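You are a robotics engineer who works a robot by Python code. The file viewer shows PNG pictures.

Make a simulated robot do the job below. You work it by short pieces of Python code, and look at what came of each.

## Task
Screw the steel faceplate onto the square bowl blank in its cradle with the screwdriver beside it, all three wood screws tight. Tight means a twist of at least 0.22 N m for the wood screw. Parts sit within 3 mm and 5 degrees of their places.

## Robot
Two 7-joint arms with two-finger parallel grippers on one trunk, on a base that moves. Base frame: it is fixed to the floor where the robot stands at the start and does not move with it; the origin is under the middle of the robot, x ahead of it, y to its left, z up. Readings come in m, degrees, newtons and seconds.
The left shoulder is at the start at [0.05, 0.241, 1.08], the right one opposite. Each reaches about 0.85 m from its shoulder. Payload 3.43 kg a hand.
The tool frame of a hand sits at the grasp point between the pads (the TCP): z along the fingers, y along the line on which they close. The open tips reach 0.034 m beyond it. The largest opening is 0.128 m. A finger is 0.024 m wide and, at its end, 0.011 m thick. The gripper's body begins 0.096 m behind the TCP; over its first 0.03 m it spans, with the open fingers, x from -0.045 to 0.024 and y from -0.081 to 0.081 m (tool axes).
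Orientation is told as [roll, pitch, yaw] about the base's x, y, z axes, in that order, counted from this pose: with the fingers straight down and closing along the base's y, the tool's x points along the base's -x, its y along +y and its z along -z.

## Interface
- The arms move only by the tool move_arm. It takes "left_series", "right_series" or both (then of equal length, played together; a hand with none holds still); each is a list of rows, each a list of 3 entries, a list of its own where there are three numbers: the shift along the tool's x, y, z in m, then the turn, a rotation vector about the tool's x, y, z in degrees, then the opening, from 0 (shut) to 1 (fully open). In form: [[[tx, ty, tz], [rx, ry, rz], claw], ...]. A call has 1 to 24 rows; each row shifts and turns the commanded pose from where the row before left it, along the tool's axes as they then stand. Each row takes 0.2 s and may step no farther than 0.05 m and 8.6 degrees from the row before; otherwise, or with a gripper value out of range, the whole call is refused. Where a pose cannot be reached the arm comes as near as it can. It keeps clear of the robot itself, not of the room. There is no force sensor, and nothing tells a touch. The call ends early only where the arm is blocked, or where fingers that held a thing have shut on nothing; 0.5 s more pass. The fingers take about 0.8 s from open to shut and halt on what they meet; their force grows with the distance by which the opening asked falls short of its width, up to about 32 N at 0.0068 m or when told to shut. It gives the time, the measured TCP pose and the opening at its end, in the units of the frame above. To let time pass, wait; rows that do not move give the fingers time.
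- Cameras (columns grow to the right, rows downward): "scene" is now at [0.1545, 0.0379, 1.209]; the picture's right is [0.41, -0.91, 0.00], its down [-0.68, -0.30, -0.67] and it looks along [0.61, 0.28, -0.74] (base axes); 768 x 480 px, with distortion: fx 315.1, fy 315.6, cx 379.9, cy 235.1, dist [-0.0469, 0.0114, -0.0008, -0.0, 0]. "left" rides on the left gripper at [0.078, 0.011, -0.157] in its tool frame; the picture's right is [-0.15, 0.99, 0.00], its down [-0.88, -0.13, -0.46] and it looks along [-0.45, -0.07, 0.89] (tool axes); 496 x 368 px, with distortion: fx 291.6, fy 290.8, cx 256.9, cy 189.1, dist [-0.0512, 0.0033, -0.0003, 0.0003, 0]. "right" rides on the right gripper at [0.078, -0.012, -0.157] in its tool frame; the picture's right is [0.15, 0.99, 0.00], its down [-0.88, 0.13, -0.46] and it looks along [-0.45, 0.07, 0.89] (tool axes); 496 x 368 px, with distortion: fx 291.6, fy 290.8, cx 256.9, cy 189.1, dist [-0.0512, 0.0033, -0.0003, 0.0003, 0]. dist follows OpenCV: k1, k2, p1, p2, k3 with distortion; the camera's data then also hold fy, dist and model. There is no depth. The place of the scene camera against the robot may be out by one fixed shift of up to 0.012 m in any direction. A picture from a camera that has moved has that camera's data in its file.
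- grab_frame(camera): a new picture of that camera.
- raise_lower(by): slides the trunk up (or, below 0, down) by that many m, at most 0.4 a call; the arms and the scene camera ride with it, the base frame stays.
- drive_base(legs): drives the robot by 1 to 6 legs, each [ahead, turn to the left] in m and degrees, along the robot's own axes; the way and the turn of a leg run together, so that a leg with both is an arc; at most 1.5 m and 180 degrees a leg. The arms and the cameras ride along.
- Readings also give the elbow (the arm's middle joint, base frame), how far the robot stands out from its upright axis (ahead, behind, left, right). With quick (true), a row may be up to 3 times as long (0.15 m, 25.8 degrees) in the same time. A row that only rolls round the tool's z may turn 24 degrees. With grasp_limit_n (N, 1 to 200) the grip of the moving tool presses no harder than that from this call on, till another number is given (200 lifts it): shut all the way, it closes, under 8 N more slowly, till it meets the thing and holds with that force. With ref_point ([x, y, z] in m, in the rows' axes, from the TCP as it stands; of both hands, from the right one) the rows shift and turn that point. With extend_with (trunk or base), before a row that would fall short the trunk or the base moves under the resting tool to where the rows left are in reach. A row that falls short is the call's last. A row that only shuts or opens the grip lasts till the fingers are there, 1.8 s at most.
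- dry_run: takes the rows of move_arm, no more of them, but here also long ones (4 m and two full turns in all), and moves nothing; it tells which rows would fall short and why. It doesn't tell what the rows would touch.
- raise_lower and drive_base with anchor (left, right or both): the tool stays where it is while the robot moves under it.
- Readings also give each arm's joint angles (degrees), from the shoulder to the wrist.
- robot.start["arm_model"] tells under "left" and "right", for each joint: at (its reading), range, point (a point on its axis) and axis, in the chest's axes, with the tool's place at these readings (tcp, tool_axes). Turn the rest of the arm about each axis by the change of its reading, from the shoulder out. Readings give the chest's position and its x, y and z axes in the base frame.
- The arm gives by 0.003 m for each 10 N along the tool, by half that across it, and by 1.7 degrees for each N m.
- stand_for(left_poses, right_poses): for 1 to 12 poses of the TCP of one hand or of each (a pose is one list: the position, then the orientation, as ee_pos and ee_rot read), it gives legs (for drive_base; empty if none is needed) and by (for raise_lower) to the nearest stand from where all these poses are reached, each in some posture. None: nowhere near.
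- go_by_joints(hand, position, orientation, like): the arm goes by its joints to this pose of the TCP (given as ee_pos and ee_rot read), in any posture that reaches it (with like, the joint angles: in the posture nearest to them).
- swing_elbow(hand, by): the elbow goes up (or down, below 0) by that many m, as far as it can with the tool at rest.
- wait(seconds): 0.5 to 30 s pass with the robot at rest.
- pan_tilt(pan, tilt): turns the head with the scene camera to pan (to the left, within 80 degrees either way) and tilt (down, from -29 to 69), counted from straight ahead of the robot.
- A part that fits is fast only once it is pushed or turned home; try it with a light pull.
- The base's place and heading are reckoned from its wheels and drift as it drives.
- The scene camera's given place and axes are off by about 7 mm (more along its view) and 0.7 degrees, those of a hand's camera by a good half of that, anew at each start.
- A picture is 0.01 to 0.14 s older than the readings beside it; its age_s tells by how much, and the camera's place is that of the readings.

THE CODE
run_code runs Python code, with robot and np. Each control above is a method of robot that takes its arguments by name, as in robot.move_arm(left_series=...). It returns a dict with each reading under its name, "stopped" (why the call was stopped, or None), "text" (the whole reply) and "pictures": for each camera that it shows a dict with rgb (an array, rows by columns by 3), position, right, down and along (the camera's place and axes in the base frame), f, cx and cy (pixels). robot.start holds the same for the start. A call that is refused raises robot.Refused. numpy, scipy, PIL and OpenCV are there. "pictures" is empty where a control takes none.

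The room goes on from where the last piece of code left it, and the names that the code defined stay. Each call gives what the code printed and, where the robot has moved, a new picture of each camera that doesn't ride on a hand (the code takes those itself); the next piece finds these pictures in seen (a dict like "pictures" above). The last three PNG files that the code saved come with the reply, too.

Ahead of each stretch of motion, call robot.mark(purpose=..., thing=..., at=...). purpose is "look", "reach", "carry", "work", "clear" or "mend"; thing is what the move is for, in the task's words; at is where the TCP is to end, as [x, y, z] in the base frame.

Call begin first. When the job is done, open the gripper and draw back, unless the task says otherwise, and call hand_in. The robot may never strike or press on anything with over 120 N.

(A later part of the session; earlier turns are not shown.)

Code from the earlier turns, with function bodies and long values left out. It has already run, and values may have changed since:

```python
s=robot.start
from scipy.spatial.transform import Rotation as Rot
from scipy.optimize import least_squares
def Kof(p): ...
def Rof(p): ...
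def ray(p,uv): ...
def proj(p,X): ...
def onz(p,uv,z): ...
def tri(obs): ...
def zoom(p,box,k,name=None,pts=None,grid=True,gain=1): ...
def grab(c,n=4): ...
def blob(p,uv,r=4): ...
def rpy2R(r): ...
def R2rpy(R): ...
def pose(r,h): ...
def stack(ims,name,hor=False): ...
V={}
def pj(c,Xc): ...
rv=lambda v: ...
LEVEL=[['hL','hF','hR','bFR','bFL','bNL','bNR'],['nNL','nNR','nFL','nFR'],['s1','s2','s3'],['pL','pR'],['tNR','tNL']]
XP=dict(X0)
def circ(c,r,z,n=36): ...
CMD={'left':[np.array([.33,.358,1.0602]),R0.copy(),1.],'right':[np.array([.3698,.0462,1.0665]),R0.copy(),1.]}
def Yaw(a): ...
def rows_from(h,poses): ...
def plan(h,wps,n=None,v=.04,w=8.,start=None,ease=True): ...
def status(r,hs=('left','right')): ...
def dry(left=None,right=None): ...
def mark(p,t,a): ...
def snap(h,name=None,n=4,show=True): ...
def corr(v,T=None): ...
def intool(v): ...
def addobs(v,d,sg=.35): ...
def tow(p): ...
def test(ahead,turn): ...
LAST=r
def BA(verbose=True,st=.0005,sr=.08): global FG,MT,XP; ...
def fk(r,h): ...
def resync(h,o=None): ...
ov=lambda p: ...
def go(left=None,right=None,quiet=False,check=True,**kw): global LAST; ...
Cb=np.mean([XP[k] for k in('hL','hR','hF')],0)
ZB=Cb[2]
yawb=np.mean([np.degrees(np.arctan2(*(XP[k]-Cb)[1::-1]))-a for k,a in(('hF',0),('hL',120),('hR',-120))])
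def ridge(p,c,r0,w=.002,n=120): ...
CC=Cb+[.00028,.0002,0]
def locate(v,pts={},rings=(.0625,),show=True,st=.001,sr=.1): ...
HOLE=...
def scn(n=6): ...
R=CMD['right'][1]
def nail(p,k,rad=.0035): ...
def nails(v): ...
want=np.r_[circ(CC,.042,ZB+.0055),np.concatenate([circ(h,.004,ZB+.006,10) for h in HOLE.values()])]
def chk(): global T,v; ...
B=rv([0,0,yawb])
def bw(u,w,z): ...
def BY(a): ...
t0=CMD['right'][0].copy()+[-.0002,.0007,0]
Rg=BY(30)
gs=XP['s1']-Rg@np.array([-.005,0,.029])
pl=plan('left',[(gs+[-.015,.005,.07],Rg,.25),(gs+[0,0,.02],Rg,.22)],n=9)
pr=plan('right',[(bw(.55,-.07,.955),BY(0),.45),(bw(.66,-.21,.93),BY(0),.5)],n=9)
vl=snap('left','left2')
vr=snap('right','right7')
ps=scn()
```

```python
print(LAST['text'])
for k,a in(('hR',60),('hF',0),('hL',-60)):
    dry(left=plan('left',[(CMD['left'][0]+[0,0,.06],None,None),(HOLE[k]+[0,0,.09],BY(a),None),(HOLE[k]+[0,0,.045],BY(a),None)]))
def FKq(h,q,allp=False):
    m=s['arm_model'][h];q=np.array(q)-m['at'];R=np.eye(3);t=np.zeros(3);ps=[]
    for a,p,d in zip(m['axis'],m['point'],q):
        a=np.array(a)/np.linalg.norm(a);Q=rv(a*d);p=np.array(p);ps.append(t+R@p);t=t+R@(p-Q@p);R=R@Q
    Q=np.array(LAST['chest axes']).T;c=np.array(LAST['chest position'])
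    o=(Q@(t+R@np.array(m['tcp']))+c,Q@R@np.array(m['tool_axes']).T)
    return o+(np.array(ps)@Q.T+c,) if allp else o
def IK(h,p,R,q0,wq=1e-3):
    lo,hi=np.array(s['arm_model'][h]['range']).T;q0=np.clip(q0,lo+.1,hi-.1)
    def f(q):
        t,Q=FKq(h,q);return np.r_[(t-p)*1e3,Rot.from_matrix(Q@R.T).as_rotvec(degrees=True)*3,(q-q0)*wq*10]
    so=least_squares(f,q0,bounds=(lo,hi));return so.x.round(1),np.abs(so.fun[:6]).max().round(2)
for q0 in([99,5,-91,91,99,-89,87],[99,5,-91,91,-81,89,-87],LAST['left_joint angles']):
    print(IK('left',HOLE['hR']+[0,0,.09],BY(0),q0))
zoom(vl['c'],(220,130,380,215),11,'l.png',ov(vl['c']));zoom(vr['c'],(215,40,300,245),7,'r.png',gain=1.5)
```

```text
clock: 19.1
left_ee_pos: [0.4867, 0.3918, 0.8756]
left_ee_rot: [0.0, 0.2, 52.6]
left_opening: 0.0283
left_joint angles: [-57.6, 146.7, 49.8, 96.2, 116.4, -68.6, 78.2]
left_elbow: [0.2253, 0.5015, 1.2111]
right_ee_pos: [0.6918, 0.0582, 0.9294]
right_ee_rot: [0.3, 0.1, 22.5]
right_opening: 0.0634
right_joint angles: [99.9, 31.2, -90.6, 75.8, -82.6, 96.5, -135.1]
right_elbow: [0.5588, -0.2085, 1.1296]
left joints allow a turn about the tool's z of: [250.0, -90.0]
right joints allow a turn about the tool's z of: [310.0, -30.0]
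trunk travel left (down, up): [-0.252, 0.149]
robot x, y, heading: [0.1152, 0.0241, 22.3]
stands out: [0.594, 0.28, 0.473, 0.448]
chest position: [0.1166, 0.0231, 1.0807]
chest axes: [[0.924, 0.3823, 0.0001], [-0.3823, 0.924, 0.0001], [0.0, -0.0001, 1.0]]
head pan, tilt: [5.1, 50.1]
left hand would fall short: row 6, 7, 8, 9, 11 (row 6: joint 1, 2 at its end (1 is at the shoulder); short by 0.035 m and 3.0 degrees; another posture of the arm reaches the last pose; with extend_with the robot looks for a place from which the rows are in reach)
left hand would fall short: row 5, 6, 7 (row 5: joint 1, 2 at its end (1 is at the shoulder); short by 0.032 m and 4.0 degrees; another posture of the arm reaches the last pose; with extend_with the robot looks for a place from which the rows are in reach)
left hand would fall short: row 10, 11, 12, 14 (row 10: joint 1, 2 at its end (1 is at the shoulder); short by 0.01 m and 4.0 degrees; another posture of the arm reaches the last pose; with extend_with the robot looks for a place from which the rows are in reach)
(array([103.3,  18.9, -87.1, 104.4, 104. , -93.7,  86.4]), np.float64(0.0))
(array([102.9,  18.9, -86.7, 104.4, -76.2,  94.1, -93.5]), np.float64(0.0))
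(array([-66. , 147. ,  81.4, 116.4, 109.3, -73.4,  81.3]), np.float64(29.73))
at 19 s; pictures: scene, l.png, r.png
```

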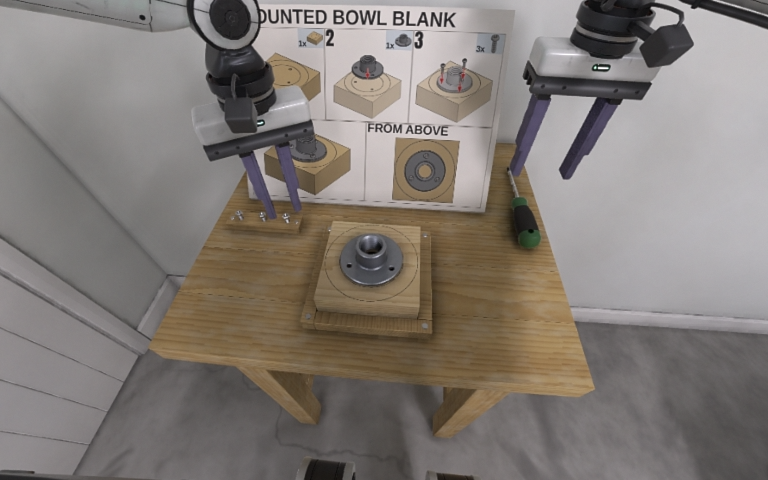

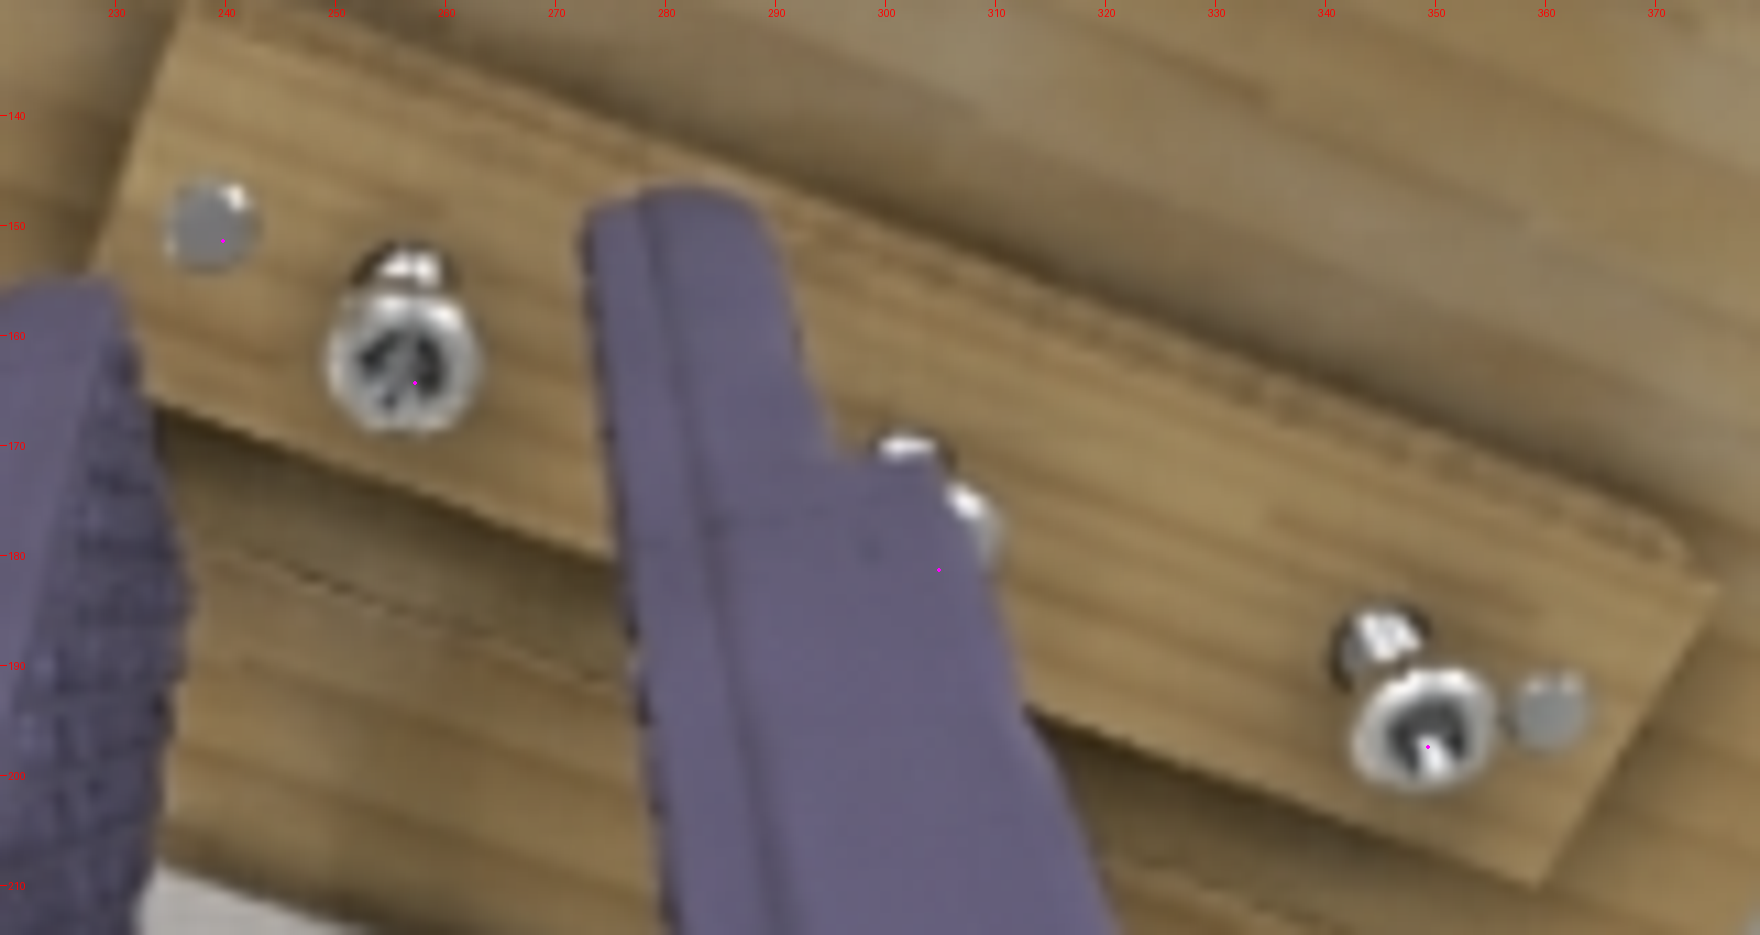

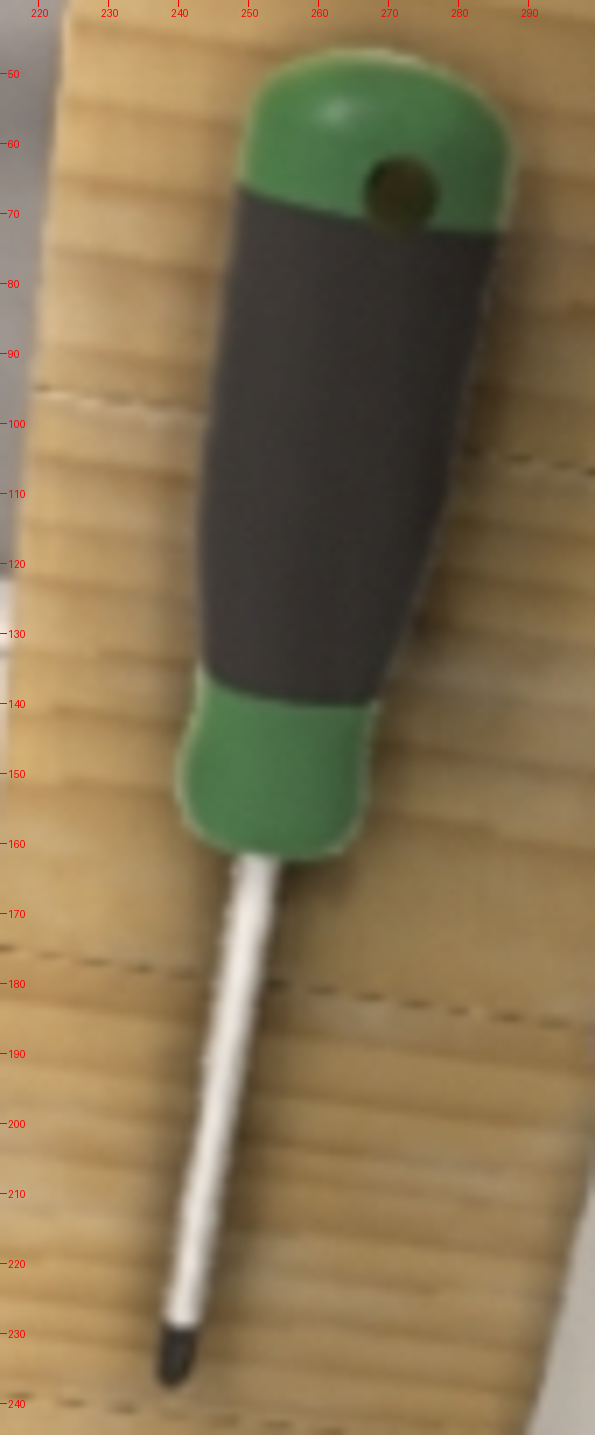

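```python
addobs('left2',dict(rn=(238.8,150),s1=(256.2,162.5,.4),s3=(349,195.9,.4),nFL=nail(vl['c'],'nFL'),bFL=(141.5,95.3,.7)))
XP['rn2']=onz(vl['c'],(360.5,194.3),XP['rn'][2]);addobs('left2',dict(rn2=(360.5,194.3)));addobs('left1',dict(rn2=(233.5,209.8,.5)));addobs('scene1',dict(rn2=(232.5,217.8,.6),rn=(296,221.5,.6)));LEVEL.append(['rn','rn2'])
addobs('right7',dict(nFR=nail(vr['c'],'nFR'),sdhole=(271.6,67.6)))
so=BA(False)
for k in['s1','s2','s3','rn','rn2','hL','hR','hF','sdhole']: print(k,XP[k],XP[k]@B)
T=V['left2']['T'];print((XP['s1']-T[0])@T[1],(T[0]-CMD['left'][0])*1e3)
def jpath(qa,qb):
    pa,pb=FKq('left',qa)[0],FKq('left',qb)[0]
    for a in np.linspace(0,1,9):
        t,Q,ps=FKq('left',qa+(qb-qa)*a,True);d=pb-pa;k=np.clip((t-pa)@d/(d@d+1e-9),0,1)
        print(round(a,2),(t@B).round(3),'dev',np.linalg.norm(t-pa-k*d).round(3),'z',(Q[:,2]@B).round(2),'wrist',(ps[5]@B).round(2),'elb',(ps[3]@B).round(2))
for pa,pb in[((.58,.2,.95),(.496,0,.97)),((.5,.33,.95),(.5,.25,.95))]:
    qa,e=IK('left',bw(*pa),BY(30),LAST['left_joint angles']);qb,e2=IK('left',bw(*pb),BY(45),[99,5,-91,91,99,-89,87]);print(qa,e,qb,e2);jpath(qa,qb)
```

```text
s1 [0.487  0.3958 0.8274] [0.6016 0.1784 0.8274]
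s2 [0.4716 0.4328 0.8274] [0.6017 0.2184 0.8274]
s3 [0.4562 0.4693 0.8274] [0.6015 0.2581 0.8274]
rn [0.4926 0.382  0.814 ] [0.6015 0.1635 0.814 ]
rn2 [0.4502 0.4835 0.814 ] [0.6014 0.2735 0.814 ]
hL [0.4366 0.2425 0.85  ] [0.4962 0.0562 0.85  ]
hR [0.4579 0.1914 0.8499] [0.4963 0.0009 0.8499]
hF [0.4913 0.2353 0.8497] [0.544  0.0286 0.8497]
sdhole [0.6341 0.038  0.8306] [ 0.6001 -0.2085  0.8306]
[-0.0032  0.0012  0.049 ] [ 1.5038 -0.1575  0.7579]
[-48.  141.   51.7  99.  120.3 -77.8  75.9] 0.0 [110.2  18.5 -89.3 102.3 110.3 -92.7 129.6] 0.0
0.0 [0.58 0.2  0.95] dev 0.0 z [ 0. -0. -1.] wrist [0.58 0.2  1.19] elb [0.36 0.4  1.24]
0.12 [0.571 0.335 0.993] dev 0.142 z [ 0.11 -0.02 -0.99] wrist [0.55 0.34 1.23] elb [0.27 0.46 1.24]
0.25 [0.537 0.408 0.986] dev 0.216 z [ 0.17 -0.16 -0.97] wrist [0.5  0.45 1.22] elb [0.2  0.51 1.19]
0.38 [0.523 0.404 0.947] dev 0.212 z [ 0.2  -0.38 -0.9 ] wrist [0.48 0.49 1.16] elb [0.18 0.53 1.11]
0.5 [0.538 0.332 0.919] dev 0.142 z [ 0.15 -0.58 -0.8 ] wrist [0.5  0.47 1.11] elb [0.22 0.52 1.04]
0.62 [0.554 0.221 0.924] dev 0.042 z [ 0.01 -0.68 -0.73] wrist [0.55 0.38 1.1 ] elb [0.29 0.49 1.  ]
0.75 [0.545 0.108 0.95 ] dev 0.009 z [-0.14 -0.61 -0.78] wrist [0.58 0.25 1.13] elb [0.37 0.44 1.02]
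0.88 [0.515 0.028 0.968] dev 0.007 z [-0.17 -0.37 -0.91] wrist [0.56 0.12 1.18] elb [0.44 0.37 1.09]
1.0 [ 0.496 -0.     0.97 ] dev 0.0 z [-0. -0. -1.] wrist [0.5  0.   1.21] elb [0.45 0.3  1.18]
[-37.  111.   48.  113.8 108.9 -91.3  68.4] 0.0 [ 106.6   62.8  -88.9  117.5  104.2 -100.4  101.2] 0.0
0.0 [0.5  0.33 0.95] dev 0.0 z [-0. -0. -1.] wrist [0.5  0.33 1.19] elb [0.25 0.5  1.17]
0.12 [0.482 0.369 0.952] dev 0.043 z [ 0.02 -0.03 -1.  ] wrist [0.48 0.37 1.19] elb [0.21 0.51 1.16]
0.25 [0.468 0.383 0.943] dev 0.063 z [ 0.03 -0.1  -0.99] wrist [0.46 0.41 1.18] elb [0.19 0.52 1.13]
0.38 [0.464 0.375 0.929] dev 0.062 z [ 0.03 -0.18 -0.98] wrist [0.46 0.42 1.16] elb [0.18 0.53 1.1 ]
0.5 [0.468 0.349 0.918] dev 0.049 z [ 0.02 -0.26 -0.97] wrist [0.46 0.41 1.15] elb [0.2  0.53 1.07]
0.62 [0.477 0.314 0.915] dev 0.041 z [-0.   -0.29 -0.96] wrist [0.48 0.38 1.14] elb [0.23 0.52 1.06]
0.75 [0.487 0.28  0.921] dev 0.032 z [-0.03 -0.26 -0.97] wrist [0.49 0.34 1.15] elb [0.26 0.51 1.06]
0.88 [0.494 0.256 0.933] dev 0.018 z [-0.03 -0.16 -0.99] wrist [0.5  0.29 1.17] elb [0.3  0.5  1.08]
1.0 [0.5  0.25 0.95] dev 0.0 z [ 0. -0. -1.] wrist [0.5  0.25 1.19] elb [0.32 0.48 1.13]
at 19 s; pictures: none, as the robot has not moved
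```

```python
def reblock():
    global Cb,ZB,CC,HOLE,want
    Cb=np.mean([XP[k] for k in('hL','hR','hF')],0);ZB=Cb[2];CC=Cb+[.00028,.0002,0]
    HOLE={k:CC+.032*np.array([np.cos(np.radians(yawb+a)),np.sin(np.radians(yawb+a)),0]) for k,a in(('hF',0),('hL',120),('hR',-120))}
    want=np.r_[circ(CC,.042,ZB+.0055),np.concatenate([circ(h,.004,ZB+.006,10) for h in HOLE.values()])]
reblock()
gs=XP['s1']-Rg@np.array([-.005,0,.0268])-[.0012,-.0003,.0005]
mark('reach','wood screw',gs)
r=go(left=plan('left',[(gs,Rg,.17)],n=2)+[(gs,Rg,0)])
vl=snap('left','left3');ps=scn()
stack([zoom(vl['c'],(215,135,305,205),10,None,ov(vl['c']),gain=1.2),zoom(ps,(255,180,315,235),13,gain=1.2)],'l.png',True)
```

```text
left pos [0.4847 0.3926 0.8526] rot [0.0, 0.2, 52.6] err mm [ 2.   0.5 -1.1] deg [-0.16  0.12  0.01] open 0.0093 q [-59.7, 147.1, 48.6, 96.7, 114.8, -65.7, 79.1]
clock 20.4 stopped None chest [0.1166, 0.0232, 1.0806]
left ee [ 1.98  0.51 -1.1  -0.16  0.12  0.01] cam [ 3.75 -1.22 -0.82 -0.2   0.1  -0.02] fk [ 3.49 -0.48 -1.19 -0.2   0.16 -0.02]
at 20 s; pictures: scene, l.png
```

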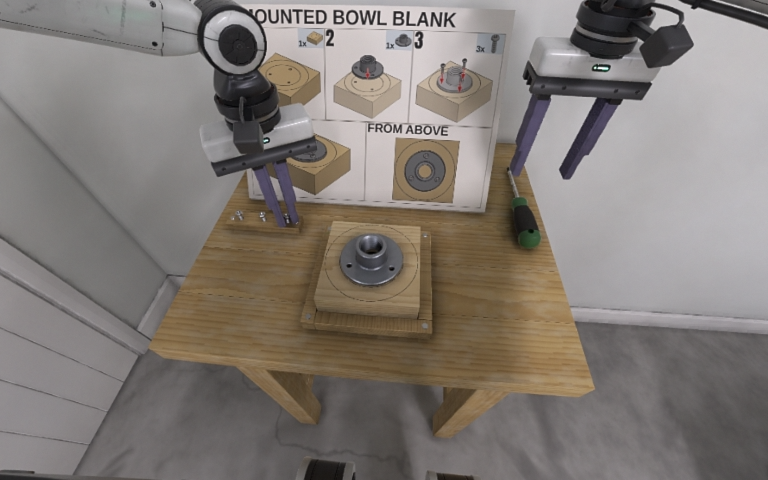

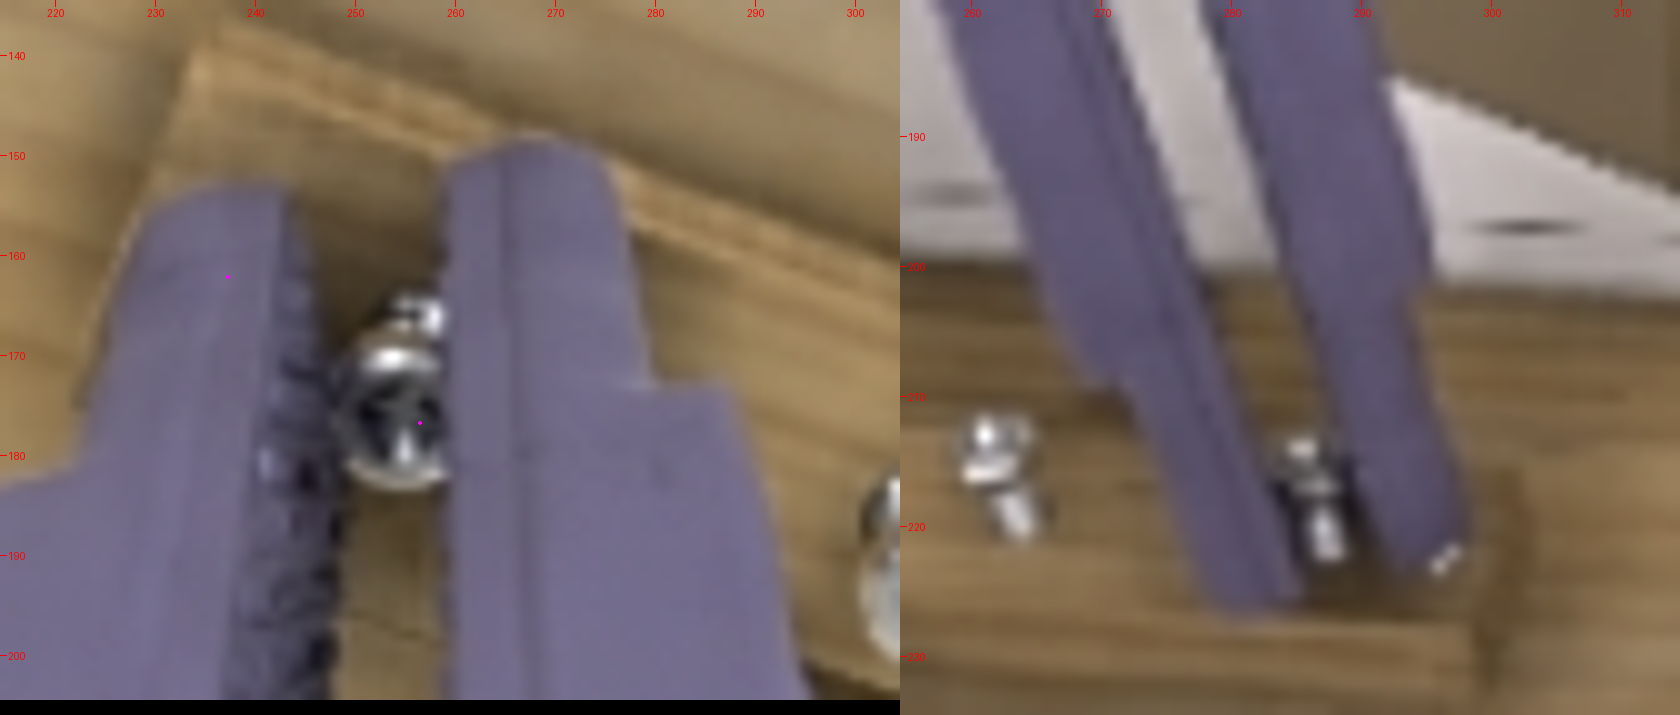

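```python
mark('carry','wood screw',HOLE['hR']+[0,0,.045])
pa=bw(.54,.24,.955)
r=go(left=plan('left',[(gs+[0,0,.02],Rg,0),(gs+[-.003,0,.04],Rg,0),(pa,BY(35),0)],v=.03))
vl=snap('left','left4');ps=scn()
c=proj(ps,vl['t']+vl['R']@[-.004,0,.035])
stack([zoom(vl['c'],(215,135,305,205),10,None,gain=1.2),zoom(ps,(c[0]-30,c[1]-30,c[0]+30,c[1]+25),13,gain=1.2)],'l.png',True)
qa=np.array(LAST['left_joint angles']);qb,e2=IK('left',bw(.496,.02,.96),BY(60),[99,5,-91,91,99,-89,140]);print(qa,qb,e2);jpath(qa,qb)
```

```text
left pos [0.4057 0.4288 0.9571] rot [-0.1, 0.2, 57.6] err mm [-0.7 -0.2  2.1] deg [-0.22  0.02  0.01] open 0.0093 q [-41.2, 131.3, 48.4, 108.2, 118.5, -80.2, 80.7]
clock 22.0 stopped None chest [0.1166, 0.0232, 1.0806]
left ee [-0.69 -0.21  2.1  -0.22  0.02  0.01] cam [ 0.77 -1.04  3.19 -0.3  -0.14 -0.09] fk [-0.02 -0.73  1.92 -0.21  0.01  0.07]
[-41.2 131.3  48.4 108.2 118.5 -80.2  80.7] [105.7  22.1 -85.9 105.6 106.7 -95.5 145. ] 0.0
0.0 [0.54  0.239 0.957] dev 0.0 z [-0. -0. -1.] wrist [0.54 0.24 1.19] elb [0.32 0.44 1.23]
0.12 [0.529 0.335 0.978] dev 0.099 z [ 0.08 -0.07 -0.99] wrist [0.51 0.35 1.21] elb [0.24 0.49 1.22]
0.25 [0.508 0.378 0.963] dev 0.143 z [ 0.12 -0.22 -0.97] wrist [0.48 0.43 1.19] elb [0.19 0.52 1.16]
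0.38 [0.505 0.362 0.933] dev 0.13 z [ 0.14 -0.4  -0.9 ] wrist [0.47 0.46 1.15] elb [0.19 0.53 1.09]
0.5 [0.519 0.296 0.915] dev 0.074 z [ 0.08 -0.56 -0.82] wrist [0.5  0.43 1.11] elb [0.23 0.52 1.03]
0.62 [0.532 0.204 0.921] dev 0.037 z [-0.03 -0.63 -0.78] wrist [0.54 0.35 1.1 ] elb [0.29 0.49 1.  ]
0.75 [0.526 0.112 0.941] dev 0.022 z [-0.15 -0.55 -0.82] wrist [0.56 0.24 1.13] elb [0.37 0.44 1.02]
0.88 [0.507 0.046 0.955] dev 0.007 z [-0.16 -0.33 -0.93] wrist [0.54 0.12 1.18] elb [0.43 0.38 1.08]
1.0 [0.496 0.02  0.961] dev 0.0 z [ 0. -0. -1.] wrist [0.5  0.02 1.2 ] elb [0.45 0.32 1.16]
at 22 s; pictures: scene, l.png
```

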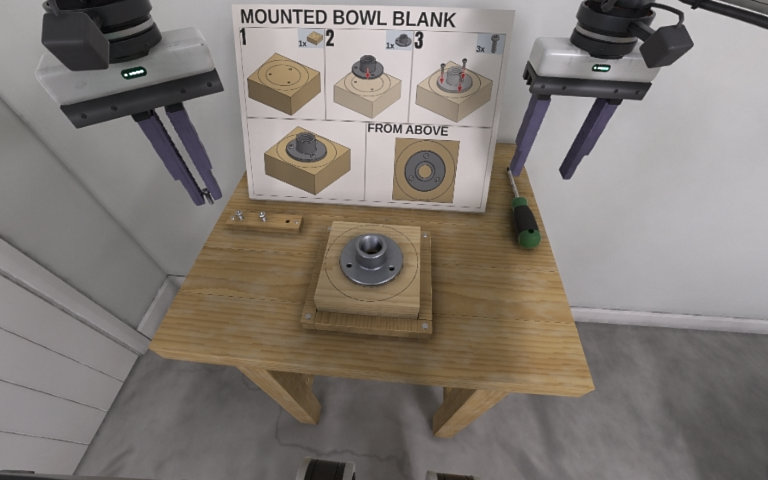

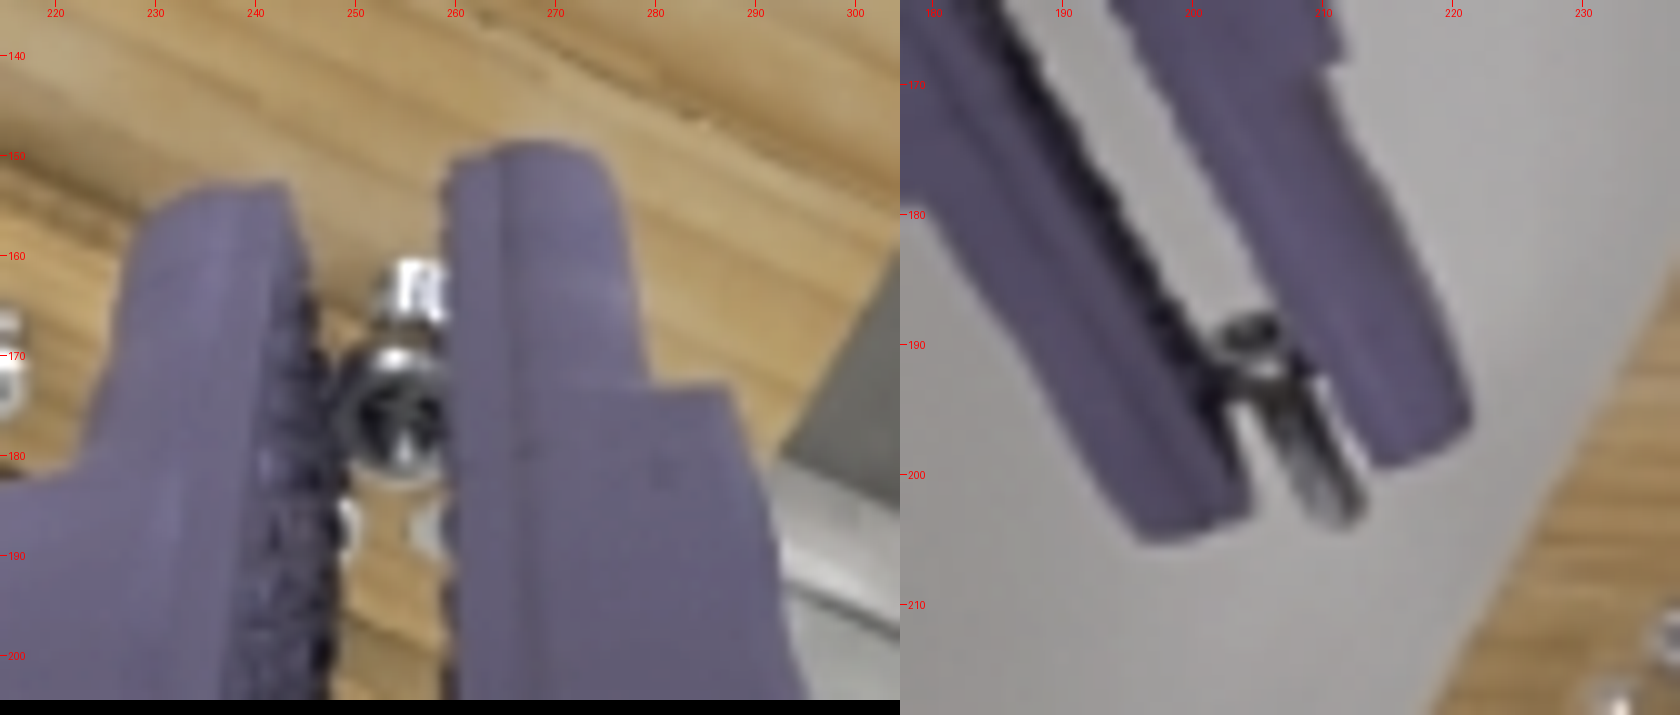

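```python
for a,b in[((204.5,189.3),(254.7,175.8)),((210.7,202.3),(256.4,163.7))]:
    X,e=tri([(ps,np.array(a)),(vl['c'],np.array(b))]);print((X-vl['t'])@vl['R'],e)
Rg=BY(60);pb=HOLE['hR']-Rg@np.array([-.004,0,0]);pb[2]=.95
qb,e2=IK('left',pb,Rg,qb)
r=robot.go_by_joints(hand='left',position=[float(x) for x in pb],orientation=[0,0,float(yawb+60)],like=[float(x) for x in qb]);print(r['text']);LAST=r
CMD['left']=[pb,Rg,0.]
vl=snap('left','left5');ps=scn()
c=proj(ps,vl['t']+vl['R']@[-.004,0,.035])
stack([zoom(vl['c'],(215,135,305,205),10,None,gain=1.2),zoom(ps,(c[0]-30,c[1]-30,c[0]+30,c[1]+25),13,gain=1.2)],'a.png',True)
zoom(vl['c'],(100,0,420,280),5,'l.png',np.r_[ov(vl['c']),proj(vl['c'],want)])
```

```text
[-0.003   0.0004  0.025 ] [array([ 0.1, -0.1]), array([ 0.2, -0.1])]
[-0.0033  0.0016  0.0473] [array([ 0.2, -0.1]), array([ 0.3, -0.2])]
Traceback (most recent call last):
  File "code32", line 6, in <module>
    r=robot.go_by_joints(hand='left',position=[float(x) for x in pb],orientation=[0,0,float(yawb+60)],like=[float(x) for x in qb]);print(r['text']);LAST=r
Refused: it found no way there; nothing moved
at 22 s; pictures: scene
```

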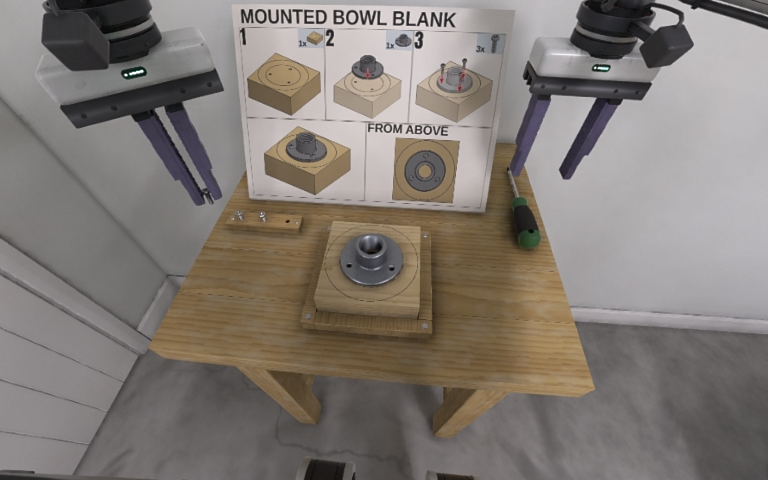

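```python
done=False
for u,w,z,a in[(.496,.02,.97,60),(.5,.08,.97,50),(.5,.14,.97,45),(.5,.2,.97,40),(.48,.25,.97,35)]:
    pb=bw(u,w,z);qb,e2=IK('left',pb,BY(a),[99,35,-91,91,99,-89,110])
    try:
        r=robot.go_by_joints(hand='left',position=[float(x) for x in pb],orientation=[0,0,float(yawb+a)],like=[float(x) for x in qb]);done=True;break
    except robot.Refused as e: print(u,w,z,qb,e)
if done:
    print(u,w,z,r['text']);LAST=r;CMD['left']=[pb,BY(a),0.]
    vl=snap('left','left5');ps=scn()
    c=proj(ps,vl['t']+vl['R']@[-.004,0,.035])
    stack([zoom(vl['c'],(215,135,305,205),10,None,gain=1.2),zoom(ps,(c[0]-30,c[1]-30,c[0]+30,c[1]+25),13,gain=1.2)],'a.png',True)
    zoom(vl['c'],(0,0,496,300),3,'l.png',np.r_[ov(vl['c']),proj(vl['c'],want)])
```

```text
0.496 0.02 0.97 [109.6  22.1 -88.7 104.9 109.9 -93.6 143.8] it found no way there; nothing moved
0.5 0.08 0.97 [108.6  32.8 -87.7 110.3 109.1 -96.  128.9] it found no way there; nothing moved
0.5 0.14 0.97 [108.   43.6 -86.9 114.4 108.5 -98.5 117.6] it found no way there; nothing moved
0.5 0.2 0.97 [ 107.4   54.   -86.2  116.3  107.4 -101.3  104.5] it found no way there; nothing moved
0.48 0.25 0.97 [ 107.4   64.2  -84.8  120.3  107.4 -103.9   93.7] it found no way there; nothing moved
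at 22 s; pictures: scene
```

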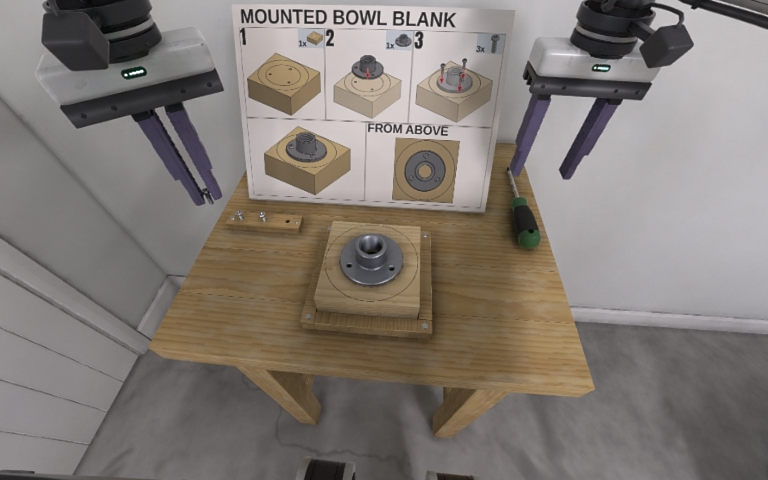

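```python
qa=np.array(LAST['left_joint angles'])
def metr(qa,qb):
    pa,pb=FKq('left',qa)[0],FKq('left',qb)[0];o=[]
    for a in np.linspace(0,1,13):
        t,Q=FKq('left',qa+(qb-qa)*a);d=pb-pa;k=np.clip((t-pa)@d/(d@d+1e-9),0,1)
        o.append([np.linalg.norm(t-pa-k*d),min(pa[2],pb[2])-t[2],np.degrees(np.arccos(min(1,-Q[2,2])))])
    return np.max(o,0).round(3)
cands=[]
for u,w,z,a in[(.496,.02,.97,60),(.5,.14,.97,45),(.48,.25,.97,35),(.5,.2,1.02,35),(.46,.30,.96,35),(.44,.35,.955,35)]:
    for q0 in([120,50,-100,110,120,-89,100],[100,50,-85,110,105,-100,100],[75,60,-65,115,95,-105,90],[40,75,-35,115,85,-105,80]):
        qb,e=IK('left',bw(u,w,z),BY(a),q0);print((u,w,z),qb,e,metr(qa,qb))
```

```text
(0.496, 0.02, 0.97) [ 122.9   20.8 -103.5  104.9  119.5  -82.   138.4] 0.0 [ 0.132  0.018 46.532]
(0.496, 0.02, 0.97) [107.5  22.  -86.3 104.9 108.4 -95.6 144.4] 0.0 [ 0.142  0.036 39.271]
(0.496, 0.02, 0.97) [  93.5   19.3  -70.5  104.9   98.9 -109.   147.8] 0.0 [ 0.153  0.055 34.501]
(0.496, 0.02, 0.97) [  87.8   17.   -64.   104.9   94.7 -115.   148.5] 0.0 [ 0.16   0.065 32.841]
(0.5, 0.14, 0.97) [ 121.8   42.7 -103.3  114.4  114.6  -88.8  113.8] 0.0 [ 0.142  0.022 33.44 ]
(0.5, 0.14, 0.97) [ 105.4   43.5  -83.8  114.4  107.3 -100.4  118.3] 0.0 [ 0.152  0.029 27.951]
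(0.5, 0.14, 0.97) [  90.1   40.3  -65.5  114.4  100.7 -112.2  121.3] 0.0 [ 0.159  0.037 24.019]
(0.5, 0.14, 0.97) [  86.8   39.1  -61.6  114.4   99.2 -115.   121.9] 0.0 [ 0.16   0.04  23.339]
(0.48, 0.25, 0.97) [ 122.6   63.7 -102.6  120.3  110.7  -97.4   91.4] 0.0 [ 0.146  0.019 21.651]
(0.48, 0.25, 0.97) [ 104.4   64.   -81.3  120.3  106.8 -105.2   94.1] 0.0 [ 0.144  0.017 17.298]
(0.48, 0.25, 0.97) [  85.9   60.9  -59.3  120.3  102.6 -114.2   96.6] 0.0 [ 0.144  0.016 13.889]
(0.48, 0.25, 0.97) [  84.5   60.5  -57.7  120.3  102.2 -115.    96.8] 0.0 [ 0.144  0.017 13.649]
(0.5, 0.2, 1.02) [125.8  51.5 -99.8 111.5 117.3 -99.   95.4] 0.0 [ 0.16   0.    29.553]
(0.5, 0.2, 1.02) [ 109.4   51.4  -79.7  111.5  111.5 -108.6   99.8] 0.0 [ 0.164  0.    25.175]
(0.5, 0.2, 1.02) [  99.4   49.5  -67.3  111.5  108.  -115.   102.3] 0.0 [ 0.165  0.    23.005]
(0.5, 0.2, 1.02) [  99.4   49.5  -67.3  111.5  108.  -115.   102.3] 0.0 [ 0.165  0.    23.005]
(0.46, 0.3, 0.96) [ 122.4   74.5 -102.2  123.2  107.7 -101.2   84.7] 0.0 [ 0.111  0.02  15.334]
(0.46, 0.3, 0.96) [ 103.7   74.7  -81.3  123.2  105.5 -106.1   86.2] 0.0 [ 0.108  0.016 11.635]
(0.46, 0.3, 0.96) [  82.7   72.4  -57.4  123.2  102.8 -112.5   87.8] 0.0 [0.101 0.012 8.686]
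(0.46, 0.3, 0.96) [  76.2   70.9  -49.8  123.2  101.7 -115.    88.4] 0.0 [0.098 0.011 7.963]
(0.44, 0.35, 0.955) [ 121.9   84.6 -100.3  123.8  104.7 -106.    76.2] 0.0 [0.087 0.014 9.626]
(0.44, 0.35, 0.955) [ 103.7   84.6  -81.2  123.8  104.  -107.7   76.6] 0.0 [0.08  0.01  7.063]
(0.44, 0.35, 0.955) [  81.2   83.7  -57.5  123.8  102.9 -110.1   77.2] 0.0 [0.07  0.005 5.644]
(0.44, 0.35, 0.955) [  57.1   80.2  -30.8  123.8  100.9 -115.    78.3] 0.0 [0.061 0.002 4.727]
at 22 s; pictures: none, as the robot has not moved
```

```python
done=False
for u,w,z,a,q0 in[(.48,.25,.97,35,[95,63,-70,120,104,-109,95]),(.46,.30,.96,35,[95,74,-72,123,104,-108,87]),(.44,.35,.955,35,[81,83,-57,123,103,-110,77]),(.46,.38,.93,35,[60,80,-35,120,100,-105,77])]:
    pb=bw(u,w,z);qb,e2=IK('left',pb,BY(a),q0)
    try:
        r=robot.go_by_joints(hand='left',position=[float(x) for x in pb],orientation=[0,0,float(yawb+a)],like=[float(x) for x in qb]);done=True;break
    except robot.Refused as e: print(u,w,z,qb,e)
if done:
    print(u,w,z,r['text']);LAST=r;CMD['left']=[pb,BY(a),0.]
    vl=snap('left','left5');ps=scn()
    c=proj(ps,vl['t']+vl['R']@[-.004,0,.035])
    stack([zoom(vl['c'],(215,135,305,205),10,None,gain=1.2),zoom(ps,(c[0]-30,c[1]-30,c[0]+30,c[1]+25),13,gain=1.2)],'a.png',True)
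```

```text
0.48 0.25 0.97 [  94.9   62.9  -70.2  120.3  104.8 -109.5   95.4] it found no way there; nothing moved
0.46 0.3 0.96 [  95.3   74.1  -71.8  123.2  104.5 -108.4   86.8] it found no way there; nothing moved
0.44 0.35 0.955 clock: 26.3
left_ee_pos: [0.2717, 0.4931, 0.9554]
left_ee_rot: [0.1, 0.0, 57.6]
left_opening: 0.0093
left_joint angles: [74.3, 83.0, -50.1, 123.9, 102.4, -111.2, 77.6]
left_elbow: [0.0034, 0.5692, 1.0763]
right_ee_pos: [0.692, 0.0582, 0.9294]
right_ee_rot: [0.1, 0.0, 22.5]
right_opening: 0.0634
right_joint angles: [100.1, 31.2, -90.8, 75.9, -82.6, 96.3, -135.0]
right_elbow: [0.5589, -0.2098, 1.1307]
trunk travel left (down, up): [-0.252, 0.149]
robot x, y, heading: [0.1152, 0.0241, 22.3]
stands out: [0.594, 0.28, 0.612, 0.448]
chest position: [0.1166, 0.0232, 1.0805]
chest axes: [[0.924, 0.3823, 0.0], [-0.3823, 0.924, 0.0], [0.0, 0.0, 1.0]]
head pan, tilt: [5.1, 50.1]
left ee [-0.11  0.94  0.4   0.05  0.08  0.01] cam [-0.05 -0.83  0.29  0.09 -0.04 -0.06] fk [ 0.1  -0.33 -0.43  0.13  0.06 -0.04]
at 26 s; pictures: scene, a.png
```

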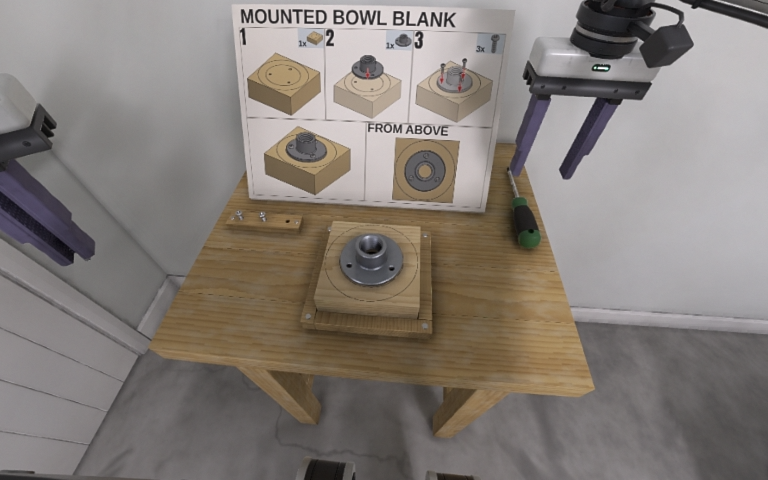

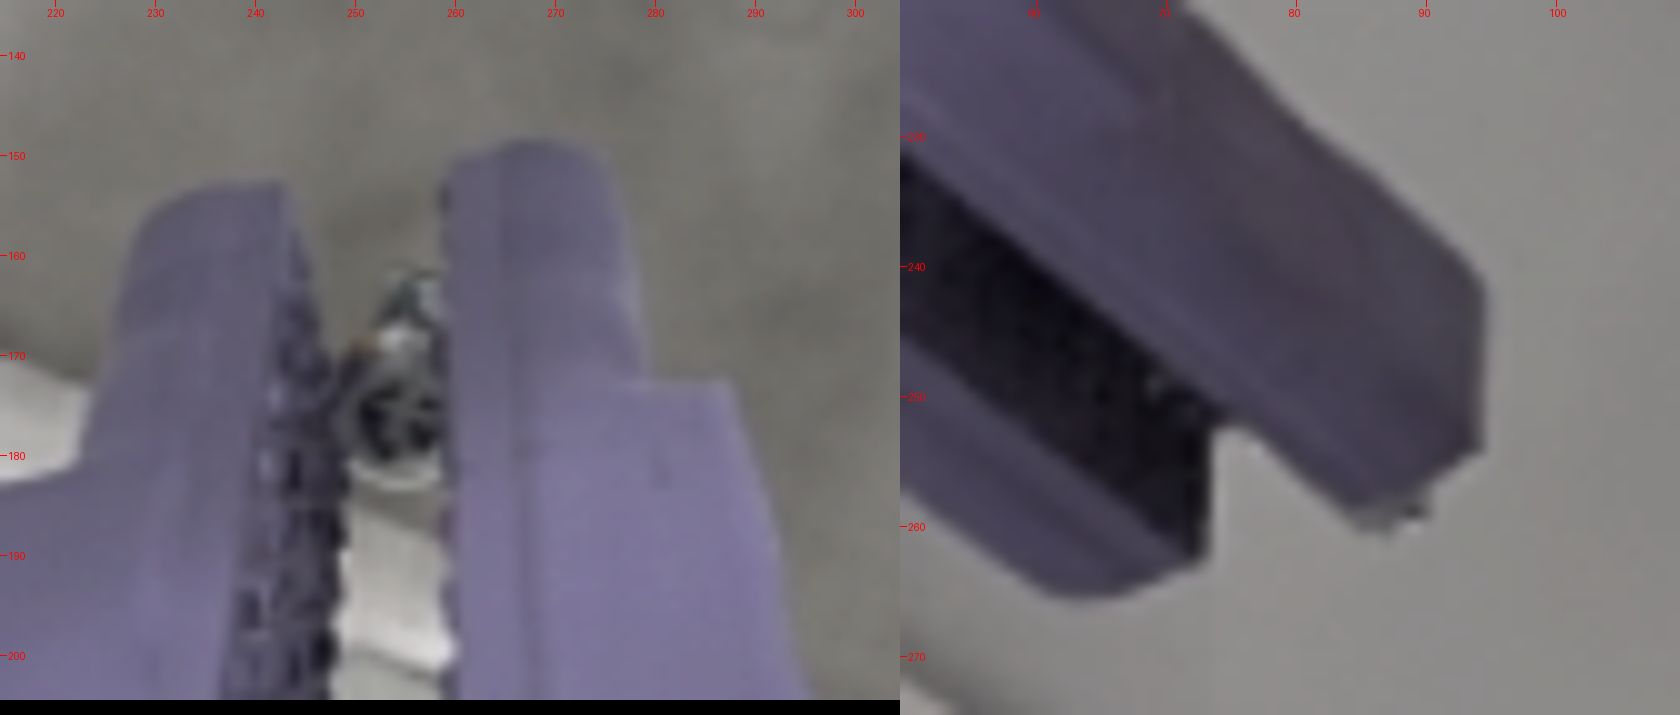

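```python
ZF=ZB+.0062
TIP=np.array([-.0033,.0015,.0473]);Rg=BY(60);hole='hR'
def over(hole,h,R,tip=None): return np.r_[HOLE[hole][:2],ZF+h]-R@(TIP if tip is None else tip)
g=over(hole,.006,Rg)
mark('carry','wood screw',over(hole,-.008,Rg))
r=go(left=plan('left',[(g+bw(-.004,.025,.04),Rg,0),(g+[0,0,.022],Rg,0),(g,Rg,0)]))
def viewscrew(name=None):
    global vl,ps,T
    vl=snap('left',name);T=locate(vl,nails(vl));ps=scn()
    c=proj(ps,HOLE[hole]+[0,0,.012]);m=np.r_[[T[0]+T[1]@TIP],want]
    print('tip-hole',((T[0]+T[1]@TIP-np.r_[HOLE[hole][:2],ZF])*1e3).round(2))
    stack([zoom(vl['c'],(215,130,305,205),11,None,proj(vl['c'],m),gain=1.2),zoom(ps,(c[0]-30,c[1]-33,c[0]+30,c[1]+22),15,None,proj(ps,m),gain=1.3)],'a.png',True)
viewscrew('left6')
zoom(vl['c'],(100,0,420,280),4,'l.png',np.r_[ov(vl['c']),proj(vl['c'],want)])
```

```text
left pos [0.4585 0.1873 0.9091] rot [0.1, 0.2, 82.5] err mm [-0.6 -0.8 -0.3] deg [-0.19  0.13 -0.09] open 0.0093 q [95.5, 18.0, -84.0, 105.3, 97.3, -95.9, 148.0]
clock 29.0 stopped None chest [0.1155, 0.0239, 1.0802]
left ee [-0.62 -0.78 -0.27 -0.19  0.13 -0.09] cam [ 0.34  0.01  0.68 -0.16  0.01 -0.18] fk [-1.05 -0.38 -0.32 -0.17  0.13 -0.08]
locate left [88] shift [-0.32 -0.47  0.24  0.03 -0.07  0.  ] T [0.4587 0.1872 0.9098] [-0.02  0.14 82.46] minus cmd [-0.45 -0.85  0.45] rms 0.34
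tip-hole [-0.45 -0.97  6.44]
at 29 s; pictures: scene, a.png, l.png
```

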